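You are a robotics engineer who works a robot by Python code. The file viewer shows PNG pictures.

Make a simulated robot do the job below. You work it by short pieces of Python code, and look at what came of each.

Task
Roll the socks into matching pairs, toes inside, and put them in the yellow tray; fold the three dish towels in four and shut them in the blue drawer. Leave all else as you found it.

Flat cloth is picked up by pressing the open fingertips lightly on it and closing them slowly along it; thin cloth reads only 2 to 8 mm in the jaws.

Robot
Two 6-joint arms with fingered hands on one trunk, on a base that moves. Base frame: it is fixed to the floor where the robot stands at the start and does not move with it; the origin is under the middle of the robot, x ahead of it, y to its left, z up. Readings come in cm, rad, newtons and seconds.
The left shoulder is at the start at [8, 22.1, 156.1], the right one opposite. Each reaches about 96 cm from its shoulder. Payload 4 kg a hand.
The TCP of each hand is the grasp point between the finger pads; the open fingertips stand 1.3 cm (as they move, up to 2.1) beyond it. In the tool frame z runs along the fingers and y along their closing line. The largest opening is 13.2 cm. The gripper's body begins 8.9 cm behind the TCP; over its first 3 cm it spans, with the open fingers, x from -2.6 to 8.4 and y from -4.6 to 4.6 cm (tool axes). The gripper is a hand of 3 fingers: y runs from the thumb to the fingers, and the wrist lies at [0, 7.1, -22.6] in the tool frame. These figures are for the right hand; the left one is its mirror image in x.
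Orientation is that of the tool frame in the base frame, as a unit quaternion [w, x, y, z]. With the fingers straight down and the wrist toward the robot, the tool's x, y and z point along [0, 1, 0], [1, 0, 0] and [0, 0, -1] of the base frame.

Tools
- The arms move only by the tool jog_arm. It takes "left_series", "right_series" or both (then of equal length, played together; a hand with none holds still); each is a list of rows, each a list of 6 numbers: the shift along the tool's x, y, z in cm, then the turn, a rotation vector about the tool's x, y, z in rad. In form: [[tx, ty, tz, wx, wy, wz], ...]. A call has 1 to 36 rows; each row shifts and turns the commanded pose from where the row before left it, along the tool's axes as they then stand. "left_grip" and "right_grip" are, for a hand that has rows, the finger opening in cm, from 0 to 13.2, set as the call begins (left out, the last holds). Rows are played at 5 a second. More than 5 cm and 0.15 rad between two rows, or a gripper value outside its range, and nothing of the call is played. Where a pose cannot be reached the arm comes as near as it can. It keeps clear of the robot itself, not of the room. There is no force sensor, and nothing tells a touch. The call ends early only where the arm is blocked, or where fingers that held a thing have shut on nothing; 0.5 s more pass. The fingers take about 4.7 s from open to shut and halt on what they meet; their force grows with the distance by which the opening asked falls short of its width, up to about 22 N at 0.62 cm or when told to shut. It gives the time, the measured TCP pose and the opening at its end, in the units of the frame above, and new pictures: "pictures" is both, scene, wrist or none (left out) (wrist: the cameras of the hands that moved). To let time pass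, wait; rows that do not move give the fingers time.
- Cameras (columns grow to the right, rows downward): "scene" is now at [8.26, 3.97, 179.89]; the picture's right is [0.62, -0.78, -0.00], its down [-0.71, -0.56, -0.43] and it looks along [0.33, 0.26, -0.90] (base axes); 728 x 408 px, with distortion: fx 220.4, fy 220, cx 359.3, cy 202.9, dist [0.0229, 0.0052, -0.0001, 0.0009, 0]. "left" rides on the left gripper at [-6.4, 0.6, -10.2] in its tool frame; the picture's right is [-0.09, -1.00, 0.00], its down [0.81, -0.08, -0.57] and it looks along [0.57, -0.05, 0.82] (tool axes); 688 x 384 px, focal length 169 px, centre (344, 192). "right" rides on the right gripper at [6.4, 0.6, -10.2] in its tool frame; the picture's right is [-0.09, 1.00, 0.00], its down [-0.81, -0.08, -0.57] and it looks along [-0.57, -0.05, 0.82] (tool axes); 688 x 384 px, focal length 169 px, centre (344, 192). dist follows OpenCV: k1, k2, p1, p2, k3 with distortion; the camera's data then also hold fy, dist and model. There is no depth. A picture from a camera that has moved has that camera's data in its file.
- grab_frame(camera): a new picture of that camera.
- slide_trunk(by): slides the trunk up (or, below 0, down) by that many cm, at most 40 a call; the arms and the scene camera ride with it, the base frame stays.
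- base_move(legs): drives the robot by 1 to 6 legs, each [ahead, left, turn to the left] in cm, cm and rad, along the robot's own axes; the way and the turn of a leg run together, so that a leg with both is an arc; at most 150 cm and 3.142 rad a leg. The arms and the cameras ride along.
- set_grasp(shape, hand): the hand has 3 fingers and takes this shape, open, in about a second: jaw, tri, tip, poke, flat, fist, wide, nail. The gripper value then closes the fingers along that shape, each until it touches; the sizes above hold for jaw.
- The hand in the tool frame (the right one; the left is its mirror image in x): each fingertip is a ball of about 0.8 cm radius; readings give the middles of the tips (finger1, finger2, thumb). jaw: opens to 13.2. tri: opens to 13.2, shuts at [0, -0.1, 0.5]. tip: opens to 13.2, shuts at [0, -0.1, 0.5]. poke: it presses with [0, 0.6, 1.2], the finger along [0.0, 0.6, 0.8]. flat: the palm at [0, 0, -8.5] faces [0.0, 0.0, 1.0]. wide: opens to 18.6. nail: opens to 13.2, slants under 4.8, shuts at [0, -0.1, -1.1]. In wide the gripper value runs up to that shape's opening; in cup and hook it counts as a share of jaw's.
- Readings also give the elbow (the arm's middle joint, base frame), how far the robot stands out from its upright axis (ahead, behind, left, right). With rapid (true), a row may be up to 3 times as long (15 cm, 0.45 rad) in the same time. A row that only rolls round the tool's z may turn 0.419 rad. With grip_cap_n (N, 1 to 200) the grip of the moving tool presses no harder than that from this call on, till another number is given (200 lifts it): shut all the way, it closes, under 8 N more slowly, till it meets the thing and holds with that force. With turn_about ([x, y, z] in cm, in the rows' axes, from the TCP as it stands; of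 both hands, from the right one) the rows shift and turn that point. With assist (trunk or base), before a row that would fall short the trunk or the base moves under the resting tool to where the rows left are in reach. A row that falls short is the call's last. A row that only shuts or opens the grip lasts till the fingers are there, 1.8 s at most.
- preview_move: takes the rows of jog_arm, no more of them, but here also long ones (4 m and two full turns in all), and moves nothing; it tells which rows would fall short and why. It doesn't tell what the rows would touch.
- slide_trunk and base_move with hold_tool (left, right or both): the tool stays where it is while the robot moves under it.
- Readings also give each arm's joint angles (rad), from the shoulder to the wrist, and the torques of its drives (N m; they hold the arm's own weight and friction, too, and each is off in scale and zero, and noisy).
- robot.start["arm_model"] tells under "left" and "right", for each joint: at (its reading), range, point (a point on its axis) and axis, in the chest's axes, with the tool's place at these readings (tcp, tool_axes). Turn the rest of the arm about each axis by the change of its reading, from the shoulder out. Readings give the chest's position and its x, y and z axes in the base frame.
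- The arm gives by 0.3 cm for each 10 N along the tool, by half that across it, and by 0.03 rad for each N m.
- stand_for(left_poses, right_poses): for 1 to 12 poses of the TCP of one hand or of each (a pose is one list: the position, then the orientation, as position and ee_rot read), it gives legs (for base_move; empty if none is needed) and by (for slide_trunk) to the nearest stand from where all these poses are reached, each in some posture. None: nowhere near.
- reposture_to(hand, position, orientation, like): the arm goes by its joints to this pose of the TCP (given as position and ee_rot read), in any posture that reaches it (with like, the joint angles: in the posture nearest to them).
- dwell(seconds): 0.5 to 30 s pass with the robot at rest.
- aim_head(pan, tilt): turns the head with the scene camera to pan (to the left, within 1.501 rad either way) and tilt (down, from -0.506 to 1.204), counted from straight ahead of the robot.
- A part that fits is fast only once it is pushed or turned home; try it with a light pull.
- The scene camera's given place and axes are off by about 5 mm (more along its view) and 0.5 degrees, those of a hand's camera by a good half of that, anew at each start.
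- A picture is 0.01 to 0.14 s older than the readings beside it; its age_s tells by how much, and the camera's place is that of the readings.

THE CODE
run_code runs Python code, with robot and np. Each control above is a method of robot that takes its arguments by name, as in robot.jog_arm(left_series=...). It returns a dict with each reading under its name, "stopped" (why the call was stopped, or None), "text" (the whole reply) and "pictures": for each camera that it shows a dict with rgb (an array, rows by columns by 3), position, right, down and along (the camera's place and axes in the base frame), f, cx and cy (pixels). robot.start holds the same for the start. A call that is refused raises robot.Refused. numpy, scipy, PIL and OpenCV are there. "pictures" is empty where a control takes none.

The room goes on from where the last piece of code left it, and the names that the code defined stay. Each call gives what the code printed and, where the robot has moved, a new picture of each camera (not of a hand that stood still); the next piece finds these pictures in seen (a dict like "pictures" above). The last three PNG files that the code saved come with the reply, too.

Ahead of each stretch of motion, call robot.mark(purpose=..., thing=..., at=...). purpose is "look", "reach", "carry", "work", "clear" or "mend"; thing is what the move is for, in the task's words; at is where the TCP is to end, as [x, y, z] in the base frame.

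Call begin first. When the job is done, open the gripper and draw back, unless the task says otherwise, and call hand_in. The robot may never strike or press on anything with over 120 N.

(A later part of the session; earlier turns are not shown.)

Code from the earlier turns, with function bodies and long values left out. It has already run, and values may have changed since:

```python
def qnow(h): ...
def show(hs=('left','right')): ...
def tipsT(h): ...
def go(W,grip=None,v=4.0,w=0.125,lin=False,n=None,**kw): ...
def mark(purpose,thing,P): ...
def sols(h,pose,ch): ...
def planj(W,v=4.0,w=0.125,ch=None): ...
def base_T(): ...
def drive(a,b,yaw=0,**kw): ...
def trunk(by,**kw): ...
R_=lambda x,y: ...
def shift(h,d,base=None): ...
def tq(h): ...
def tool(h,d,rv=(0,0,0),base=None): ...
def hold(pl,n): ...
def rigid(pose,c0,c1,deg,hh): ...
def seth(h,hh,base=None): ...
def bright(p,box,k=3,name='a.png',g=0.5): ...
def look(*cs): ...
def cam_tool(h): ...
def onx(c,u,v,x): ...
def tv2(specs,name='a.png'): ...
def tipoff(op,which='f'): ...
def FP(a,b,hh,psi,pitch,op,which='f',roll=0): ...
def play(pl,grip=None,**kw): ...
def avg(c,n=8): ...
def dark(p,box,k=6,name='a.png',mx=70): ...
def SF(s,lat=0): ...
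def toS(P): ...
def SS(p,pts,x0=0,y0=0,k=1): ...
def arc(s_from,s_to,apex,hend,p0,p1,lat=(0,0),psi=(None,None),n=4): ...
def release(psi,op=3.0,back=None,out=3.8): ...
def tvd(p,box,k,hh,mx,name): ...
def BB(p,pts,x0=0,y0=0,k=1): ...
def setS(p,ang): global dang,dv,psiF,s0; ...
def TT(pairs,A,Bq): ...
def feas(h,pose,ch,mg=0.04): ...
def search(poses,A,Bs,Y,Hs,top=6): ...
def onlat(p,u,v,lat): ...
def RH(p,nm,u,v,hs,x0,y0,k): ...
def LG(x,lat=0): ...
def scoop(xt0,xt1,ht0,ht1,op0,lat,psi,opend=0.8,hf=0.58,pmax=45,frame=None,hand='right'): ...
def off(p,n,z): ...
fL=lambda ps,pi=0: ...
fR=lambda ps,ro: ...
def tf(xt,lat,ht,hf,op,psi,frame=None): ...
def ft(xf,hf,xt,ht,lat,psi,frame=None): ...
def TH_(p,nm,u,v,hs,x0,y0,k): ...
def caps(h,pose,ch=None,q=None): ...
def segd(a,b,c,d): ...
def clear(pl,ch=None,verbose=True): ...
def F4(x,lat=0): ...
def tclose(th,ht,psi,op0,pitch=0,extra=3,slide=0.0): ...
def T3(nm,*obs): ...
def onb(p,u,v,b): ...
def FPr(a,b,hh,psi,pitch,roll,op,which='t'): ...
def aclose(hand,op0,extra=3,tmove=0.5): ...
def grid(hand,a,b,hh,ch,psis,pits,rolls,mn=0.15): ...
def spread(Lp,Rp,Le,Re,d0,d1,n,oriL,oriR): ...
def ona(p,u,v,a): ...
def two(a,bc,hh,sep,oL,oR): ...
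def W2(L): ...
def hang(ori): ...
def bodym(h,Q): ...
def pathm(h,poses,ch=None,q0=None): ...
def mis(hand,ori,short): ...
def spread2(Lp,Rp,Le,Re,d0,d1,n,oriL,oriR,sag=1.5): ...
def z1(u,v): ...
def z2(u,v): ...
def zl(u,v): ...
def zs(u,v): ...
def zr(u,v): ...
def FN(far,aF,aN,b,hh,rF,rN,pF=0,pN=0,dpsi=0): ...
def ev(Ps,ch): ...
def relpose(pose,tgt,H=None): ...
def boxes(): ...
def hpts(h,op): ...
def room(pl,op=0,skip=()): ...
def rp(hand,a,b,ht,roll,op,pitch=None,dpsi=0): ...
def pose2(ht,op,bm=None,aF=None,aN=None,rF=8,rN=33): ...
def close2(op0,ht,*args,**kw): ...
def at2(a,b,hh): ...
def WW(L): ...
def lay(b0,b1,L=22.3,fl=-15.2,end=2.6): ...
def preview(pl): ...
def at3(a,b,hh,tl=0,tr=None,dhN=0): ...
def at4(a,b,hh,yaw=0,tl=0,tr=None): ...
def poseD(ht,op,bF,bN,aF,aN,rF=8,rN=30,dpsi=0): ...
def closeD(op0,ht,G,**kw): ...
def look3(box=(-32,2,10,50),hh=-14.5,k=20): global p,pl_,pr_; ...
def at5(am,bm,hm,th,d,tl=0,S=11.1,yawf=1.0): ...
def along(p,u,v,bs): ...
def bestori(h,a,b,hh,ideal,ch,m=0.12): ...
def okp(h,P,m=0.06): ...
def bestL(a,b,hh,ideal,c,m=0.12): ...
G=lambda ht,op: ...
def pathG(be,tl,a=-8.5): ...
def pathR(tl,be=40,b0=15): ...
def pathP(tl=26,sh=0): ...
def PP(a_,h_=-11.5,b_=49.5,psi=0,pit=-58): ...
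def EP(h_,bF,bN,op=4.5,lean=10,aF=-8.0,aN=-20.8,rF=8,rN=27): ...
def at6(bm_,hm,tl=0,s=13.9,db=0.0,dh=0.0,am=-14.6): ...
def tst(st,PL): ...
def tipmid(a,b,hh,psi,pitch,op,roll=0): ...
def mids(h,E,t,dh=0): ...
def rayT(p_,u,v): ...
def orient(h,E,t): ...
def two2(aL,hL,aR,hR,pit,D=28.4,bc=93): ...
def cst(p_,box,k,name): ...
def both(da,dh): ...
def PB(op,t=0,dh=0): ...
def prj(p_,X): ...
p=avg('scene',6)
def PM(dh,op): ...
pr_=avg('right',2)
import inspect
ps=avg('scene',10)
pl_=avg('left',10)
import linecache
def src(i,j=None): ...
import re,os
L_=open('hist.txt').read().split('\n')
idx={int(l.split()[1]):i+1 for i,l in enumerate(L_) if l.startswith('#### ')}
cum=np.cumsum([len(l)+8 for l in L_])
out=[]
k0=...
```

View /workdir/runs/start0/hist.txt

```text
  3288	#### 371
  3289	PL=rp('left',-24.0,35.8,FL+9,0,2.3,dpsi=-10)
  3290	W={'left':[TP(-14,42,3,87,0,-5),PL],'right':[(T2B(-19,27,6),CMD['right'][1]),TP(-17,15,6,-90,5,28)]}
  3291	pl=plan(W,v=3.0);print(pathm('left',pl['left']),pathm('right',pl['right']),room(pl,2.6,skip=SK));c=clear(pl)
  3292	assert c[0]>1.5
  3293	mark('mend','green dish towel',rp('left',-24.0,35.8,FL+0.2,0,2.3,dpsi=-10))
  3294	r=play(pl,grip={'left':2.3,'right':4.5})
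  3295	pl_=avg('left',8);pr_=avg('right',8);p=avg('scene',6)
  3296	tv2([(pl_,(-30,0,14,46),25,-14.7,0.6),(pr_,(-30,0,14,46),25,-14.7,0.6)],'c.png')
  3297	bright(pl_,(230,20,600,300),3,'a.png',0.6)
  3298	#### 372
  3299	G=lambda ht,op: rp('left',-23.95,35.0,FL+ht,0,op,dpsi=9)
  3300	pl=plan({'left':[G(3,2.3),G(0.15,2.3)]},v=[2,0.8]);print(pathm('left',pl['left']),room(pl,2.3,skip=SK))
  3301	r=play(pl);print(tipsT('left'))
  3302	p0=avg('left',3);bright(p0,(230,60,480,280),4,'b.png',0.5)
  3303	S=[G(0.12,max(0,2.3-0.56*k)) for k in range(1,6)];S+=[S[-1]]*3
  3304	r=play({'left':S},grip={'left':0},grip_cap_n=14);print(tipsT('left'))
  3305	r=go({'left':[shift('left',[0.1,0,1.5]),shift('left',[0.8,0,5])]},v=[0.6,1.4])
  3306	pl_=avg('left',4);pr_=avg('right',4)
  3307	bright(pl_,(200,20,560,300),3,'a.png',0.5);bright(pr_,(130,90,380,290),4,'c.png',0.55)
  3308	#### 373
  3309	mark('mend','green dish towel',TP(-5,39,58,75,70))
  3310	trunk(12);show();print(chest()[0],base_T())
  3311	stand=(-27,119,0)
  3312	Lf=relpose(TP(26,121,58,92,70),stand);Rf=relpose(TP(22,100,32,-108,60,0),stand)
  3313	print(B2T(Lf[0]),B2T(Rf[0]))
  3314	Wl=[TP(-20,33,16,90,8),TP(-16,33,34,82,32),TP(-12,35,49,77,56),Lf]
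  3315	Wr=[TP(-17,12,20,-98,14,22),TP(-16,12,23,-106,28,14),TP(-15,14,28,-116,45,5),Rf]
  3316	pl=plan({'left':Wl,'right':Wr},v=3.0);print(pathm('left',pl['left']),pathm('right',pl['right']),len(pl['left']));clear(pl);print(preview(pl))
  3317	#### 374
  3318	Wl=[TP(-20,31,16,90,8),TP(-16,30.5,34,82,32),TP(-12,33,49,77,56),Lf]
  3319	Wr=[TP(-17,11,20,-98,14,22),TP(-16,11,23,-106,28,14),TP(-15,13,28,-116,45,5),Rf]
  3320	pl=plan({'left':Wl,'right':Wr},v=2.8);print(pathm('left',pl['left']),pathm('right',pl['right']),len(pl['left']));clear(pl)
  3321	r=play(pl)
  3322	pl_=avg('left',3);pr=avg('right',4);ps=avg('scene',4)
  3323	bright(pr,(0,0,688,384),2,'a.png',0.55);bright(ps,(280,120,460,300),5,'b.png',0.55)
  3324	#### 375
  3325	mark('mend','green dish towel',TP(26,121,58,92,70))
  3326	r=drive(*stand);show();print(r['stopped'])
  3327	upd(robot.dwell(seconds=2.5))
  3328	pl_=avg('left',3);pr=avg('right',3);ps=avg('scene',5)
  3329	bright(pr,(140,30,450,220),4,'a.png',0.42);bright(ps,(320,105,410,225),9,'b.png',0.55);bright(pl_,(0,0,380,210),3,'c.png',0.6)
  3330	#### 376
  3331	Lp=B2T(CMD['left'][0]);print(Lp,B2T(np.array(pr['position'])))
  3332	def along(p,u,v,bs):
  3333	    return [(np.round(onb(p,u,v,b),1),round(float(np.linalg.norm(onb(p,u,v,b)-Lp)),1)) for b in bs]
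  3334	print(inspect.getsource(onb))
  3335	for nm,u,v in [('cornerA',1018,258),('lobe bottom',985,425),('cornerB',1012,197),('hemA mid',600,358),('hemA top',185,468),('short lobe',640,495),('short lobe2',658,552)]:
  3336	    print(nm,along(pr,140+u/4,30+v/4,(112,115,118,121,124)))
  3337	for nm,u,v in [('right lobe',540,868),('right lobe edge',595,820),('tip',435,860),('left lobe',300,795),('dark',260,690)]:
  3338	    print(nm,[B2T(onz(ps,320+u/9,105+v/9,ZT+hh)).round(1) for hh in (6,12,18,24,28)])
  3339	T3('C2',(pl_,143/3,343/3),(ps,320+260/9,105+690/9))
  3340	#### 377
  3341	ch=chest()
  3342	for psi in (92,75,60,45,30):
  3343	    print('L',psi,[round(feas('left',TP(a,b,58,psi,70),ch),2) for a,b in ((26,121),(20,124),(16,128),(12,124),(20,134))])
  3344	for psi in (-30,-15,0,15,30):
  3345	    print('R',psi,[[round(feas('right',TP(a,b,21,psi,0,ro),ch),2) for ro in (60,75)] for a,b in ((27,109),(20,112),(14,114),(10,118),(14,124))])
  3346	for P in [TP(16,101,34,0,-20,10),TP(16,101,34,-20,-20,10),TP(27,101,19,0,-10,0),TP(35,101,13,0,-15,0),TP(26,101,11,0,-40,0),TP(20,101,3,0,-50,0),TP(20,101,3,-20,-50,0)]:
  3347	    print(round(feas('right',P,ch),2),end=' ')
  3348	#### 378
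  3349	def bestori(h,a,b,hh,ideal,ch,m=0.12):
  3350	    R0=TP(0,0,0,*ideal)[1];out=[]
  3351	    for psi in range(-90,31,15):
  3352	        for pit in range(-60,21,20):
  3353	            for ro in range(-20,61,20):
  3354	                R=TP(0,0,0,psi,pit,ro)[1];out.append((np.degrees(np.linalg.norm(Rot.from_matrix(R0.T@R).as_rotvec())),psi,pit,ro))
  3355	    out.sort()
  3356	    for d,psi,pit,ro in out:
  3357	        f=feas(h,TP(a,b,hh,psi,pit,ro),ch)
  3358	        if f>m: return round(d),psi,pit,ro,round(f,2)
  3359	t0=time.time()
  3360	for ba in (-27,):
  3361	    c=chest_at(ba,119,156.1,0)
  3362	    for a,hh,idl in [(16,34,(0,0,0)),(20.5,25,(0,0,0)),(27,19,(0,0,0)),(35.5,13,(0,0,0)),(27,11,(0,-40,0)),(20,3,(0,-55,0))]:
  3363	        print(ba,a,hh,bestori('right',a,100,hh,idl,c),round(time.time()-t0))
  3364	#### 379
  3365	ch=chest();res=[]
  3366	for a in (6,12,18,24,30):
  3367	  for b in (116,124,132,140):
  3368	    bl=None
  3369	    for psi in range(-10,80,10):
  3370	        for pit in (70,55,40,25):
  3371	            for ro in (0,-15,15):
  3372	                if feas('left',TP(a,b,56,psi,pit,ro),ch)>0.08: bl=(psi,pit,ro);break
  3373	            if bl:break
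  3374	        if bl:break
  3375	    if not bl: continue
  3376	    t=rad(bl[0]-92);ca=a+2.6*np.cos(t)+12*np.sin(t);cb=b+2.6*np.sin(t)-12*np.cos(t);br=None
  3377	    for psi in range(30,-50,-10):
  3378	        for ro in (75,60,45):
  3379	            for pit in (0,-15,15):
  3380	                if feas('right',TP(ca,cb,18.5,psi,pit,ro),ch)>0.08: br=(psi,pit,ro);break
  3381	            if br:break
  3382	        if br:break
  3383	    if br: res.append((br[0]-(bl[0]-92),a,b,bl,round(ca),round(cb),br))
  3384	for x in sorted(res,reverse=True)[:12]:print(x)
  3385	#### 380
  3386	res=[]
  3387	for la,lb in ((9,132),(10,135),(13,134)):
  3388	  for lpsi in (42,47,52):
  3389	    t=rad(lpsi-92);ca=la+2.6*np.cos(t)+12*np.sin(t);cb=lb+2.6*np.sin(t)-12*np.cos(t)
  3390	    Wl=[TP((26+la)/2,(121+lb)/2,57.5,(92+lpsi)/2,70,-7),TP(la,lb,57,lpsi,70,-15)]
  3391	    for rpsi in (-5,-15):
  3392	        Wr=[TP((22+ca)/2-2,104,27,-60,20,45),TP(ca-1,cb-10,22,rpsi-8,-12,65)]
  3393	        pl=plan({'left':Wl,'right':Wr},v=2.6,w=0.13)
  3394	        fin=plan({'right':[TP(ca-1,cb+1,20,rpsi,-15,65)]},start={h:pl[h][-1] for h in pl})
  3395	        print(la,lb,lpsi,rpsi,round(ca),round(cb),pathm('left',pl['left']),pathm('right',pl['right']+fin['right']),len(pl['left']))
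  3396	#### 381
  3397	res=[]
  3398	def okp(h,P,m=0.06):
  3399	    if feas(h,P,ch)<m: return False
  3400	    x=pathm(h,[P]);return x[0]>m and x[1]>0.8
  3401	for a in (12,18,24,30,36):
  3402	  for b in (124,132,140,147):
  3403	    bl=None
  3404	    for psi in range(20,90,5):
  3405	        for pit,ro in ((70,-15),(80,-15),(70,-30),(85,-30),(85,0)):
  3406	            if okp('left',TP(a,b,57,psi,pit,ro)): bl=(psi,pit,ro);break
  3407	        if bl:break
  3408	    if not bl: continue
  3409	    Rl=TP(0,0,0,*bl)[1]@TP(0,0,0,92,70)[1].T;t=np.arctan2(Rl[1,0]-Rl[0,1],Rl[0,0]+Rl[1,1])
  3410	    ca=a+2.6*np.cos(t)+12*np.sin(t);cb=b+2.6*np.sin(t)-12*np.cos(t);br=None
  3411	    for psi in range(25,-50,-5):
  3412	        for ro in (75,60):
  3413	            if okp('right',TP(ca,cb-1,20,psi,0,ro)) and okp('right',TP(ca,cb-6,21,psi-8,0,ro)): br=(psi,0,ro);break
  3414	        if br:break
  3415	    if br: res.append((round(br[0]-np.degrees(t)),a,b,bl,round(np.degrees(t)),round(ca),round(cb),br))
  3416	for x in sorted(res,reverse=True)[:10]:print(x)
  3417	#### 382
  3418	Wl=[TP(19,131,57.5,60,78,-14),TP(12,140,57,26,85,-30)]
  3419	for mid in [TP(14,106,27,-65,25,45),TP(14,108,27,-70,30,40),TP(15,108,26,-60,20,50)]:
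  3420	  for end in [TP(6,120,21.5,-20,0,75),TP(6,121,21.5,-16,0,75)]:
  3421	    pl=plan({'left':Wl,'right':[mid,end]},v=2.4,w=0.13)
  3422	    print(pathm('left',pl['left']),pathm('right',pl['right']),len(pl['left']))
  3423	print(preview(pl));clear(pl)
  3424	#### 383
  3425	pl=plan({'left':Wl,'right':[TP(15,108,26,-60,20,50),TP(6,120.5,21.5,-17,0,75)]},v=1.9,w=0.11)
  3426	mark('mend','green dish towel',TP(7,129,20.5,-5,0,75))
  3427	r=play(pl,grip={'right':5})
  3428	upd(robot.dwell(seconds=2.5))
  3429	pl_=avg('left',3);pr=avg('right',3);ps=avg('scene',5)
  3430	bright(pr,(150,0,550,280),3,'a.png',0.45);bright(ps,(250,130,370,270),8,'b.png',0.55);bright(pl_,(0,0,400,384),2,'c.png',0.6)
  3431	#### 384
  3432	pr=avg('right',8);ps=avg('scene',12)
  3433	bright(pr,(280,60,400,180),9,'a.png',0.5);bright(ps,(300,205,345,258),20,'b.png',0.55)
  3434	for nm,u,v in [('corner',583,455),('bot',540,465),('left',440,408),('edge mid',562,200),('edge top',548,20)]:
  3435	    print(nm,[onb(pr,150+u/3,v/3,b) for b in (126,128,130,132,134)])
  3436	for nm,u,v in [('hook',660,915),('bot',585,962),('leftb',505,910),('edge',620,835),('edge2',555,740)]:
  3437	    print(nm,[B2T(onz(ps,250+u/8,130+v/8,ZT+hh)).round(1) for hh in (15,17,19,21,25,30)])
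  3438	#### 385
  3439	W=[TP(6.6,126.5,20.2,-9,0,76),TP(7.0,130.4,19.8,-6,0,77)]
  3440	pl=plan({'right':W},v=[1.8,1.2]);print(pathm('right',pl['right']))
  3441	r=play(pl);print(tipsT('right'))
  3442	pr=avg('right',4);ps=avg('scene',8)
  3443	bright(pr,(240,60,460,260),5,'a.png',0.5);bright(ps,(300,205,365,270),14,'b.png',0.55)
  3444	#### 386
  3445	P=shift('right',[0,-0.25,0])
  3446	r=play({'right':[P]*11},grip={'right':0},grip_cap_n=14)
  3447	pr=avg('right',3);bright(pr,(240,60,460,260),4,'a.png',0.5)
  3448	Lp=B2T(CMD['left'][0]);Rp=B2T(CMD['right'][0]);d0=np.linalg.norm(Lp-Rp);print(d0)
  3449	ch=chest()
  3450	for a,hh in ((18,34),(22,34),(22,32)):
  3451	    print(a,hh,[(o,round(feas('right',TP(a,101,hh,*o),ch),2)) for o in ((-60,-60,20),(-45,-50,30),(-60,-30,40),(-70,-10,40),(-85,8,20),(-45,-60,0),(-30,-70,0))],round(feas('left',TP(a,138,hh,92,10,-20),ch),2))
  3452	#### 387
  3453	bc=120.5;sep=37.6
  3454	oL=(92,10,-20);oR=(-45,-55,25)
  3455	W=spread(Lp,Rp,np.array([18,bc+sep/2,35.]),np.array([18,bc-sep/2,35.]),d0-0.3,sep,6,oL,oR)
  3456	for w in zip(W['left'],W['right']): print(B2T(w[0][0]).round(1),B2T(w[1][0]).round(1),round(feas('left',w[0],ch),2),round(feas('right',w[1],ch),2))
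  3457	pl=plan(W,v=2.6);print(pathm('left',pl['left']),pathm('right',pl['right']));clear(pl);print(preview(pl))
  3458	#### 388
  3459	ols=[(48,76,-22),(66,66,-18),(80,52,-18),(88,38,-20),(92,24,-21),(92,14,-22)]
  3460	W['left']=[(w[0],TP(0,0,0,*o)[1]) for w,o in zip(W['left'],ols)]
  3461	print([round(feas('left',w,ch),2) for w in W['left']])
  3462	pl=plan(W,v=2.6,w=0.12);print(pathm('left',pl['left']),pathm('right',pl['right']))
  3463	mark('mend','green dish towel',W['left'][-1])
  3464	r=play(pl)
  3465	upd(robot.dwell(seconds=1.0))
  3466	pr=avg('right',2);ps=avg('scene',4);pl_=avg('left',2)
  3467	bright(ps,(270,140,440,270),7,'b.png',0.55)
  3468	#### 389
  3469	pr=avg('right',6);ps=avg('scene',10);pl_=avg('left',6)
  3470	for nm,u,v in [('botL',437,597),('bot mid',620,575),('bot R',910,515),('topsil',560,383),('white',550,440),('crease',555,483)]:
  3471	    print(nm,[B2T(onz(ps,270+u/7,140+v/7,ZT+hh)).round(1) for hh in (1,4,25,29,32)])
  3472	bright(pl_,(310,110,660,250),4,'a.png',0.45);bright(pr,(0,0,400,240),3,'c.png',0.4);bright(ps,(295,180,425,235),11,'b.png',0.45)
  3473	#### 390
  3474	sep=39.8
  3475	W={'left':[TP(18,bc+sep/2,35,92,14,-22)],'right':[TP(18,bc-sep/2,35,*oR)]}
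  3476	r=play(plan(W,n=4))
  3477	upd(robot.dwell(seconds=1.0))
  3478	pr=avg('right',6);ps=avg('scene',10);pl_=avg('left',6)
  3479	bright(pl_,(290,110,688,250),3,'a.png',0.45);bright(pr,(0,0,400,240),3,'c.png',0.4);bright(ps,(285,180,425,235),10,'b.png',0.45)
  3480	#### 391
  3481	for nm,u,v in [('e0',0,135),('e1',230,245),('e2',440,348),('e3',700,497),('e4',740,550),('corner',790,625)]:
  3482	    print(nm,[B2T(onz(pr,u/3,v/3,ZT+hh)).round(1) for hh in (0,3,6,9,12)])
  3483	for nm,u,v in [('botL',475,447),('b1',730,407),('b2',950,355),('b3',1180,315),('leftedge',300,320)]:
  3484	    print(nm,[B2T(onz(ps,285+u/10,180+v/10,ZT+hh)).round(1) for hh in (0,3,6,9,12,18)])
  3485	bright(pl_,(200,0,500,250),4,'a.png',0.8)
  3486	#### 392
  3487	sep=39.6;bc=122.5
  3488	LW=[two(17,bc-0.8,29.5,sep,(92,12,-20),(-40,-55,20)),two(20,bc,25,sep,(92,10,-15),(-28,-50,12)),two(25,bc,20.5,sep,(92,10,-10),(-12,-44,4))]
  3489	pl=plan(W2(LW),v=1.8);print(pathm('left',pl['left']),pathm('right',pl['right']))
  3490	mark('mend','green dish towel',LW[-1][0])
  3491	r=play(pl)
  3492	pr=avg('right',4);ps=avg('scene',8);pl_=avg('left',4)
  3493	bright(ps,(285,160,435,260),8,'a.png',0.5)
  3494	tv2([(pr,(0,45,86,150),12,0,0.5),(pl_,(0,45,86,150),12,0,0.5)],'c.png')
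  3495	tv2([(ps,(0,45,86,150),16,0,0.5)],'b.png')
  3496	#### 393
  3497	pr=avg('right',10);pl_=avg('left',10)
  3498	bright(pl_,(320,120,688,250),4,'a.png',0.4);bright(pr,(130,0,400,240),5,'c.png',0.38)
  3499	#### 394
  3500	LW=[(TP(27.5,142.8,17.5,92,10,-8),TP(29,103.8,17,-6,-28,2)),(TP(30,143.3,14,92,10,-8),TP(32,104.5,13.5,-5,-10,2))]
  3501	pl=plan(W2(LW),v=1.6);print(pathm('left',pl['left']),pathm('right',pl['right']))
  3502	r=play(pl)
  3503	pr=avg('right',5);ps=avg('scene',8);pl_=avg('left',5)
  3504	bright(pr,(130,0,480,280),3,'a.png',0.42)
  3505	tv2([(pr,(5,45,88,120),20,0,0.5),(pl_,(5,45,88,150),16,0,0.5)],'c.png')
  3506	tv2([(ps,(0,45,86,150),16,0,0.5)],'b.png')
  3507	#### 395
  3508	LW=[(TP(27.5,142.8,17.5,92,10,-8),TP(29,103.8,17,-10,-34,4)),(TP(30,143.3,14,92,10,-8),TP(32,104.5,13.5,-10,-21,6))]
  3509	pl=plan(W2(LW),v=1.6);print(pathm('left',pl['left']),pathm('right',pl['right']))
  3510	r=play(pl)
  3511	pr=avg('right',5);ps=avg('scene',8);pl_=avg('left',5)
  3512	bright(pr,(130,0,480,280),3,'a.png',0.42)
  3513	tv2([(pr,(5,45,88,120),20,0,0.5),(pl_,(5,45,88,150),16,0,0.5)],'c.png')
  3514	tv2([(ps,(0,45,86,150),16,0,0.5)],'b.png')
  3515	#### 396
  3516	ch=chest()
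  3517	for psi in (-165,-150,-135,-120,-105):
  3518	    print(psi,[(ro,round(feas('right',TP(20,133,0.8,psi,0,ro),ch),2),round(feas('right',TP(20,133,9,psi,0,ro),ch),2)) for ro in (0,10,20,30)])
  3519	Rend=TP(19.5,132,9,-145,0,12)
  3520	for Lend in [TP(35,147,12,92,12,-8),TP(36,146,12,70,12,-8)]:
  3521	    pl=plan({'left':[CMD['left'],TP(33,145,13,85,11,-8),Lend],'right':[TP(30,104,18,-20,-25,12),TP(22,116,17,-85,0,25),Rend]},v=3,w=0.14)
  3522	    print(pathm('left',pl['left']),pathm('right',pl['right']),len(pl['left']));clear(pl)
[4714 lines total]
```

View /workdir/runs/start0/hist.txt

```text
  3523	#### 397
  3524	Rend=TP(19.5,132,8.5,-120,0,6);Lend=TP(35,146,12,75,12,-8)
  3525	R0=CMD['right']
  3526	pl=plan({'left':[CMD['left'],CMD['left'],TP(33,145,13,85,11,-8),Lend],'right':[TP(31.8,104.4,14.2,-10,-21,6),TP(29,104,18,-25,-25,14),TP(22,116,16,-80,0,22),Rend]},v=[0.2,2.5,3,3],w=0.14)
  3527	print(pathm('left',pl['left']),pathm('right',pl['right']),len(pl['left']));clear(pl)
  3528	mark('mend','green dish towel',TP(19.5,132,0.8,-120,0,6))
  3529	r=play(pl,grip={'right':2.3})
  3530	pr=avg('right',6);ps=avg('scene',8)
  3531	bright(pr,(150,0,550,280),3,'a.png',0.45)
  3532	tv2([(pr,(10,32,120,144),36,0,0.5)],'c.png')
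  3533	tv2([(ps,(0,45,86,150),16,0,0.5)],'b.png')
  3534	#### 398
  3535	G=lambda ht,op: rp('right',18.5,135.35,ht,3,op,dpsi=-33)
  3536	pl=plan({'right':[G(3,2.3),G(0.22,2.3)]},v=[2,0.8]);print(pathm('right',pl['right']));clear(pl)
  3537	r=play(pl);print(tipsT('right'))
  3538	S=[G(0.2,max(0,2.3-0.56*k)) for k in range(1,6)];S+=[S[-1]]*3
  3539	r=play({'right':S},grip={'right':0},grip_cap_n=14);print(tipsT('right'))
  3540	r=go({'right':[shift('right',[0.1,0,1.5]),shift('right',[0.6,-0.3,5])]},v=[0.6,1.4])
  3541	pr=avg('right',4);bright(pr,(150,0,550,280),3,'a.png',0.45)
  3542	ch=chest()
  3543	def bestL(a,b,hh,ideal,c,m=0.12):
  3544	    R0=TP(0,0,0,*ideal)[1];out=[]
  3545	    for psi in range(0,106,15):
  3546	        for pit in range(-60,41,20):
  3547	            for ro in range(-60,21,20):
  3548	                R=TP(0,0,0,psi,pit,ro)[1];out.append((np.degrees(np.linalg.norm(Rot.from_matrix(R0.T@R).as_rotvec())),psi,pit,ro))
  3549	    out.sort()
  3550	    for d,psi,pit,ro in out:
  3551	        f=feas('left',TP(a,b,hh,psi,pit,ro),c)
  3552	        if f>m: return round(d),psi,pit,ro,round(f,2)
  3553	for ba in (-27,-35):
  3554	    c=chest_at(ba,119,156.1,0)
  3555	    for a,hh in [(34,44),(30,36),(20,27),(9,19),(20,17),(28,10),(32,3)]:
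  3556	        print(ba,a,hh,bestL(a,136,hh,(0,0,0),c),round(feas('left',TP(a,136,hh,92,10,-20),c),2),bestori('right',a,109,hh,(-90,0,0),c))
  3557	#### 399
  3558	pr=avg('right',10);ps=avg('scene',10)
  3559	tv2([(pr,(10,30,124,144),40,0,0.45)],'c.png');tv2([(ps,(5,40,115,150),24,0,0.5)],'b.png')
  3560	for i in (209,210,211,212,214,215,224,226,274,276):
  3561	    print('##',i);print(''.join(linecache.getlines('code%d'%i))[:520])
  3562	#### 400
  3563	pr=avg('right',20);pl_=avg('left',10)
  3564	bright(pr,(270,120,420,240),8,'a.png',0.38);bright(pl_,(370,150,540,290),6,'b.png',0.45)
  3565	#### 401
  3566	W={'left':[TP(34,144,17,76,12,-10),TP(33,141,24,80,12,-14)],'right':[TP(20.5,130,12,-116,3,6),TP(24,120,22,-105,6,10)]}
  3567	pl=plan(W,v=2.0);print(pathm('left',pl['left']),pathm('right',pl['right']));clear(pl)
  3568	mark('mend','green dish towel',TP(32,110,44,-90,15,20))
  3569	r=play(pl)
  3570	pr=avg('right',3);ps=avg('scene',5)
  3571	bright(pr,(150,0,550,280),3,'a.png',0.45);bright(ps,(285,150,435,260),8,'b.png',0.5)
  3572	#### 402
  3573	bc=123.5;sep=26.6
  3574	W={'left':[TP(32,138.5,34,86,14,-20),TP(31,bc+sep/2,45,88,22,-28)],'right':[TP(28,113.5,34,-96,12,16),TP(31,bc-sep/2,45,-90,20,24)]}
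  3575	pl=plan(W,v=2.0);print(pathm('left',pl['left']),pathm('right',pl['right']));clear(pl)
  3576	r=play(pl);upd(robot.dwell(seconds=1.5))
  3577	pr=avg('right',4);ps=avg('scene',8);pl_=avg('left',4)
  3578	bright(pr,(0,30,450,260),3,'a.png',0.45);bright(ps,(290,125,430,225),9,'b.png',0.5);bright(pl_,(280,70,688,250),3,'c.png',0.45)
  3579	#### 403
  3580	ch=chest()
  3581	for psi in (120,140,160,180):
  3582	    print(psi)
  3583	    for a,hh in [(31,45),(28,36),(20,27),(9,19),(20,17),(28,10),(32,3.5)]:
  3584	        print('  ',a,hh,[[round(float(feas('left',TP(a,137,hh,psi,pit,ro),ch)),2) for ro in (0,20)] for pit in (20,40,60)])
  3585	#### 404
  3586	W={'left':[TP(31,136.8,45,125,35,-10),TP(30.5,136.9,45,162,48,5)],'right':[CMD['right']]*2}
  3587	pl=plan(W,v=2.0,w=0.13);print(pathm('left',pl['left']));clear(pl)
  3588	r=play({'left':pl['left']});upd(robot.dwell(seconds=1.5))
  3589	pr=avg('right',4);ps=avg('scene',8);pl_=avg('left',4)
  3590	bright(pr,(60,80,420,240),4,'a.png',0.45);bright(ps,(290,125,430,225),9,'b.png',0.5);bright(pl_,(0,0,688,384),2,'c.png',0.45)
  3591	#### 405
  3592	print(datetime.datetime.utcnow())
  3593	pr=avg('right',8);ps=avg('scene',12);pl_=avg('left',8)
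  3594	bright(pr,(130,115,340,205),7,'a.png',0.42);bright(ps,(295,135,345,215),13,'b.png',0.5);bright(pl_,(100,0,380,190),5,'c.png',0.42)
  3595	#### 406
  3596	Lp=B2T(CMD['left'][0])
  3597	X=T3('C3 l-s',(pl_,220,129),(ps,295+445/13,135+730/13));print(np.linalg.norm(X-Lp))
  3598	X=T3('C3 l-r',(pl_,220,129),(pr,130+1318/7,115+325/7));print(np.linalg.norm(X-Lp))
  3599	T3('lobe far',(ps,295+505/13,135+640/13),(pr,130+1320/7,115+135/7))
  3600	T3('bottom',(pl_,100+140/5,65/5),(ps,295+160/13,135+915/13))
  3601	T3('near lobe',(pl_,100+90/5,355/5),(ps,295+215/13,135+970/13))
  3602	T3('C2?',(ps,295+425/13,135+810/13),(pr,130+1210/7,115+510/7))
  3603	print([ (u,v,[B2T(onz(ps,295+u/13,135+v/13,ZT+hh)).round(1) for hh in (10,18,26,34)]) for u,v in ((300,480),(400,660))])
  3604	#### 407
  3605	ch=chest()
  3606	for L in [(30.5,134,56,162,58,5),(30.5,134,56,150,62,0),(32,134,56,162,62,10)]: print(round(feas('left',TP(*L),ch),2))
  3607	for R in [(21,122,29,-55,0,75),(29,129,29,-60,0,78),(29,129,29,-75,0,78),(29,129,29,-90,0,78),(29,129,29,-45,0,78)]: print(pathm('right',[TP(*R)]))
  3608	W={'left':[TP(30.7,135.5,50.5,162,54,7),TP(31,134,56,162,60,10)],'right':[TP(24,113,36,-78,14,50),TP(20,120.5,29.5,-55,0,75)]}
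  3609	pl=plan(W,v=2.2,w=0.13);print(pathm('left',pl['left']),pathm('right',pl['right']));clear(pl)
  3610	mark('mend','green dish towel',TP(30,129,29,-60,0,78))
  3611	r=play(pl,grip={'right':4});upd(robot.dwell(seconds=2))
  3612	pr=avg('right',5);ps=avg('scene',8);pl_=avg('left',5)
  3613	bright(pr,(180,0,500,260),4,'a.png',0.42);bright(ps,(295,115,365,225),10,'b.png',0.5);bright(pl_,(0,0,380,220),3,'c.png',0.42)
  3614	#### 408
  3615	C2=T3('C2',(pr,180+612/4,455/4),(ps,295+375/10,115+580/10));print(np.linalg.norm(C2-B2T(CMD['left'][0])))
  3616	T3('bend',(pr,180+738/4,418/4),(ps,295+447/10,115+515/10))
  3617	T3('kink',(pr,180+672/4,430/4),(ps,295+405/10,115+545/10))
  3618	T3('hem up',(pr,180+578/4,370/4),(ps,295+345/10,115+520/10))
  3619	T3('C3lobe',(pr,180+678/4,625/4),(ps,295+385/10,115+640/10))
  3620	T3('C4',(pr,180+545/4,778/4),(ps,295+255/10,115+858/10))
  3621	T3('C4b',(pr,180+545/4,778/4),(pl_,92/3,68/3))
  3622	T3('nearlobe',(pl_,182/3,285/3),(ps,295+335/10,115+835/10))
  3623	print([B2T(onz(ps,295+33.5,115+67.5,ZT+hh)).round(1) for hh in (18,22,26,30)])
  3624	#### 409
  3625	op=2.6
  3626	W=[FPr(24,127,30,-70,0,78,op),FPr(28.3,130.3,29.9,-82,0,80,op)]
  3627	pl=plan({'right':W},v=[2.2,1.6]);print(pathm('right',pl['right']));clear(pl)
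  3628	r=play(pl,grip={'right':op});print(tipsT('right'))
  3629	pr=avg('right',5);ps=avg('scene',8)
  3630	bright(pr,(250,40,450,240),5,'a.png',0.42);bright(ps,(305,145,365,210),14,'b.png',0.5)
  3631	#### 410
  3632	W=[FPr(30.2,131.1,29.7,-88,0,80,op),FPr(32.2,131.0,29.6,-92,0,80,op)]
  3633	pl=plan({'right':W},v=1.0);print(pathm('right',pl['right']))
  3634	r=play(pl);print(tipsT('right'))
  3635	pr=avg('right',5);ps=avg('scene',8)
  3636	bright(pr,(250,40,450,240),5,'a.png',0.42);bright(ps,(305,145,365,210),14,'b.png',0.5)
  3637	#### 411
  3638	W=[FPr(31.0,131.7,29.5,-94,0,80,op),FPr(31.0,132.5,29.4,-96,0,80,op),FPr(33.0,132.3,29.4,-98,0,80,op)]
  3639	pl=plan({'right':W},v=0.7);print(pathm('right',pl['right']))
  3640	r=play(pl);print(tipsT('right'))
  3641	pr=avg('right',5);ps=avg('scene',8)
  3642	bright(pr,(250,40,450,240),5,'a.png',0.42);bright(ps,(305,145,365,210),14,'b.png',0.5)
  3643	#### 412
  3644	op=4.6
  3645	W=[FPr(32.2,133.6,29.5,-98,0,80,op),FPr(33.4,133.7,29.6,-100,0,80,op)]
  3646	P0=CMD['right'];print([B2T(w[0]).round(1) for w in W])
  3647	pl=plan({'right':W},v=0.4);print(pathm('right',pl['right']))
  3648	r=play(pl,grip={'right':op});print(tipsT('right'))
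  3649	pr=avg('right',5);ps=avg('scene',8)
  3650	bright(pr,(250,40,450,240),5,'a.png',0.42);bright(ps,(305,145,365,210),14,'b.png',0.5)
  3651	#### 413
  3652	op=2.2
  3653	W=[TP(29,129.5,29.3,-92,0,80),FPr(27.3,129.0,28.5,-68,0,82,op)]
  3654	pl=plan({'right':W},v=1.3);print(pathm('right',pl['right']))
  3655	r=play(pl,grip={'right':4.6});upd(robot.dwell(seconds=2.0));print(tipsT('right'))
  3656	pr=avg('right',5);ps=avg('scene',8)
  3657	bright(pr,(250,40,450,240),5,'a.png',0.42);bright(ps,(305,145,365,210),14,'b.png',0.5)
  3658	#### 414
  3659	c=T3('C2',(pr,250+297/5,40+652/5),(ps,305+308/14,145+425/14))
  3660	k=T3('kink',(pr,250+430/5,40+598/5),(ps,305+395/14,145+378/14))
  3661	b_=T3('bend',(pr,250+556/5,40+575/5),(ps,305+472/14,145+350/14))
  3662	print(onb(pr,250+235/5,40+555/5,131.8),onb(pr,250+545/5,40+520/5,127.3))
  3663	#### 415
  3664	op=4.5
  3665	E=FPr(30.2,131.5,30.0,-65,0,82,op)
  3666	pl=plan({'right':[E]},v=1.0);print(pathm('right',pl['right']))
  3667	r=play(pl);print(tipsT('right'))
  3668	p0=avg('right',3);bright(p0,(250,40,450,240),4,'b.png',0.42)
  3669	S=[(E[0]+E[1][:,2]*0.06*k,E[1]) for k in range(1,9)];S+=[S[-1]]*3
  3670	r=play({'right':S},grip={'right':0},grip_cap_n=14)
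  3671	pr=avg('right',4);bright(pr,(250,40,450,240),5,'a.png',0.42)
  3672	#### 416
  3673	P,R=CMD['right']
  3674	r=go({'right':[(P-R[:,2]*3.2,R)]},v=1.0)
  3675	pr=avg('right',4);ps=avg('scene',8);bright(pr,(250,40,450,240),5,'a.png',0.42);bright(ps,(305,145,365,210),14,'b.png',0.5)
  3676	#### 417
  3677	W={'left':[TP(30,136,50,162,56,8),TP(32,132,43,162,50,5),TP(35,124,35,160,45,0)],
  3678	   'right':[TP(24,121,28,-68,0,78),TP(21,114,22,-66,0,70),TP(21,109,15,-62,0,62)]}
  3679	pl=plan(W,v=1.7,w=0.12);print(pathm('left',pl['left']),pathm('right',pl['right']));clear(pl)
  3680	mark('mend','green dish towel',W['left'][-1])
  3681	r=play(pl,grip={'right':2.6});upd(robot.dwell(seconds=1))
  3682	pr=avg('right',4);ps=avg('scene',8);pl_=avg('left',4)
  3683	bright(pr,(100,0,480,260),3,'a.png',0.42);bright(ps,(300,140,400,230),11,'b.png',0.5);bright(pl_,(0,0,420,240),3,'c.png',0.42)
  3684	#### 418
  3685	W['left']=[TP(30,136,50,160,56,10),TP(32,132,43,156,50,10),TP(35,124,35,150,45,12)]
  3686	pl=plan(W,v=1.7,w=0.12);print(pathm('left',pl['left']),pathm('right',pl['right']));clear(pl)
  3687	r=play(pl,grip={'right':2.6});upd(robot.dwell(seconds=1))
  3688	pr=avg('right',4);ps=avg('scene',8);pl_=avg('left',4)
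  3689	bright(pr,(100,0,480,260),3,'a.png',0.42);bright(ps,(300,140,400,230),11,'b.png',0.5);bright(pl_,(0,0,420,240),3,'c.png',0.42)
  3690	#### 419
  3691	pr=avg('right',8);ps=avg('scene',12)
  3692	bright(pr,(270,70,360,150),12,'a.png',0.42);bright(ps,(340,165,372,205),24,'b.png',0.5)
  3693	c=T3('C2',(pr,305.7,126),(ps,356.4,196.8))
  3694	T3('bend',(pr,100+708/3,358/3),(ps,300+688/11,140+572/11))
  3695	for u,v in ((590,335),(572,265)): print([onb(pr,100+u/3,v/3,b) for b in (120,121,122,123)])
  3696	print([B2T(onz(ps,300+603/11,140+530/11,ZT+hh)).round(1) for hh in (9,11,13,15)])
  3697	#### 420
  3698	op=2.6
  3699	c=T3('C2',(pr,312.7,128.6),(ps,356.4,196.8))
  3700	W=[FPr(25,121,11.5,-82,0,64,op),FPr(29.5,122.7,10.0,-91,0,66,op),FPr(32.9,122.8,9.2,-94,0,66,op)]
  3701	pl=plan({'right':W},v=[2.4,1.6,1.0]);print(pathm('right',pl['right']));clear(pl)
  3702	mark('mend','green dish towel',W[-1])
  3703	r=play(pl);print(tipsT('right'))
  3704	pr=avg('right',5);ps=avg('scene',8)
  3705	bright(pr,(250,40,450,240),5,'a.png',0.42);bright(ps,(330,165,390,225),14,'b.png',0.5)
  3706	#### 421
  3707	E=CMD['right']
  3708	S=[(E[0]+E[1][:,2]*min(0.9,0.3*k),E[1]) for k in range(1,6)];S+=[S[-1]]*3
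  3709	r=play({'right':S},grip={'right':0},grip_cap_n=14)
  3710	p0=avg('right',3);bright(p0,(250,60,450,260),4,'b.png',0.42)
  3711	r=go({'right':[shift('right',[-1.5,-3,1.5])]},v=1.2)
  3712	pr=avg('right',4);bright(pr,(150,30,470,310),3,'a.png',0.42)
  3713	#### 422
  3714	W={'left':[TP(38,124.5,28,142,42,8),TP(42,125,20,130,38,0)],'right':[TP(30.5,113,10.5,-92,0,52),TP(29.5,108.5,9,-90,0,35)]}
  3715	pl=plan(W,v=2.0,w=0.12);print(pathm('left',pl['left']),pathm('right',pl['right']));clear(pl)
  3716	mark('mend','green dish towel',W['left'][-1])
  3717	r=play(pl)
  3718	E=CMD['left']
  3719	Wl=[TP(42,125.2,20.3,130,38,0),TP(38,131,20,115,24,-5),TP(28,138,9.5,92,0,-6)]
  3720	pl=plan({'left':Wl},v=[0.09,2.6,3]);print(pathm('left',pl['left']));clear(pl)
  3721	mark('mend','green dish towel',TP(28,138,1,92,0,-6))
  3722	r=play(pl,grip={'left':2.4})
  3723	pr=avg('right',3);ps=avg('scene',8);pl_=avg('left',6)
  3724	bright(pl_,(200,0,600,280),3,'a.png',0.45)
  3725	tv2([(pl_,(18,40,124,148),36,0.2,0.5)],'c.png')
  3726	tv2([(ps,(10,55,96,150),18,0,0.5)],'b.png')
  3727	#### 423
  3728	G=lambda ht,op: rp('left',30.2,138.2,ht,3,op,dpsi=-11)
  3729	pl=plan({'left':[G(3,2.6),G(0.35,2.6)]},v=[2,0.8]);print(pathm('left',pl['left']))
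  3730	r=play(pl,grip={'left':2.6});print(tipsT('left'))
  3731	S=[G(0.33,max(0,2.6-0.56*k)) for k in range(1,6)];S+=[S[-1]]*3
  3732	r=play({'left':S},grip={'left':0},grip_cap_n=14);print(tipsT('left'))
  3733	r=go({'left':[shift('left',[0,0,1.5]),shift('left',[-0.5,0.3,7])]},v=[0.6,1.6])
  3734	pl_=avg('left',4);bright(pl_,(200,0,600,280),3,'a.png',0.45)
  3735	#### 424
  3736	bc=121.5;sep=35.5
  3737	W={'left':[TP(27,139,20,86,6,-12),TP(22,139.2,29,90,10,-18),TP(18,bc+sep/2,35,92,12,-22)],'right':[TP(27,106,20,-90,4,28),TP(22,104.5,29,-88,7,24),TP(18,bc-sep/2,35,-85,10,24)]}
  3738	pl=plan(W,v=2.0);print(pathm('left',pl['left']),pathm('right',pl['right']))
  3739	mark('mend','green dish towel',W['left'][-1])
  3740	r=play(pl);upd(robot.dwell(seconds=1.5))
  3741	pr=avg('right',4);ps=avg('scene',8);pl_=avg('left',4)
  3742	bright(pr,(0,90,430,260),3,'a.png',0.45);bright(ps,(285,170,435,240),9,'b.png',0.45);bright(pl_,(280,90,688,250),3,'c.png',0.45)
  3743	#### 425
  3744	for nm,u,v in [('botL',222,488),('botR',1047,475),('mid',650,450)]:
  3745	    print(nm,[B2T(onz(ps,285+u/9,170+v/9,ZT+hh)).round(1) for hh in (1,3,5,7)])
  3746	sep=35.0
  3747	LW=[two(16,bc,31,sep,(92,11,-21),(-85,9,22)),two(17.5,bc,28,sep,(92,10,-19),(-85,8,20)),two(21.5,bc,24,sep,(92,10,-15),(-85,8,15)),two(27.5,bc,18.5,sep,(92,10,-10),(-85,8,10))]
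  3748	pl=plan(W2(LW),v=1.7);print(pathm('left',pl['left']),pathm('right',pl['right']))
  3749	mark('mend','green dish towel',LW[-1][0])
  3750	r=play(pl)
  3751	pr=avg('right',3);ps=avg('scene',8);pl_=avg('left',3)
  3752	bright(ps,(290,160,440,260),8,'a.png',0.5)
  3753	tv2([(pr,(0,45,92,148),14,0,0.5),(pl_,(0,45,92,148),14,0,0.5)],'c.png')
  3754	tv2([(ps,(0,45,92,148),18,0,0.5)],'b.png')
[4714 lines total]
```

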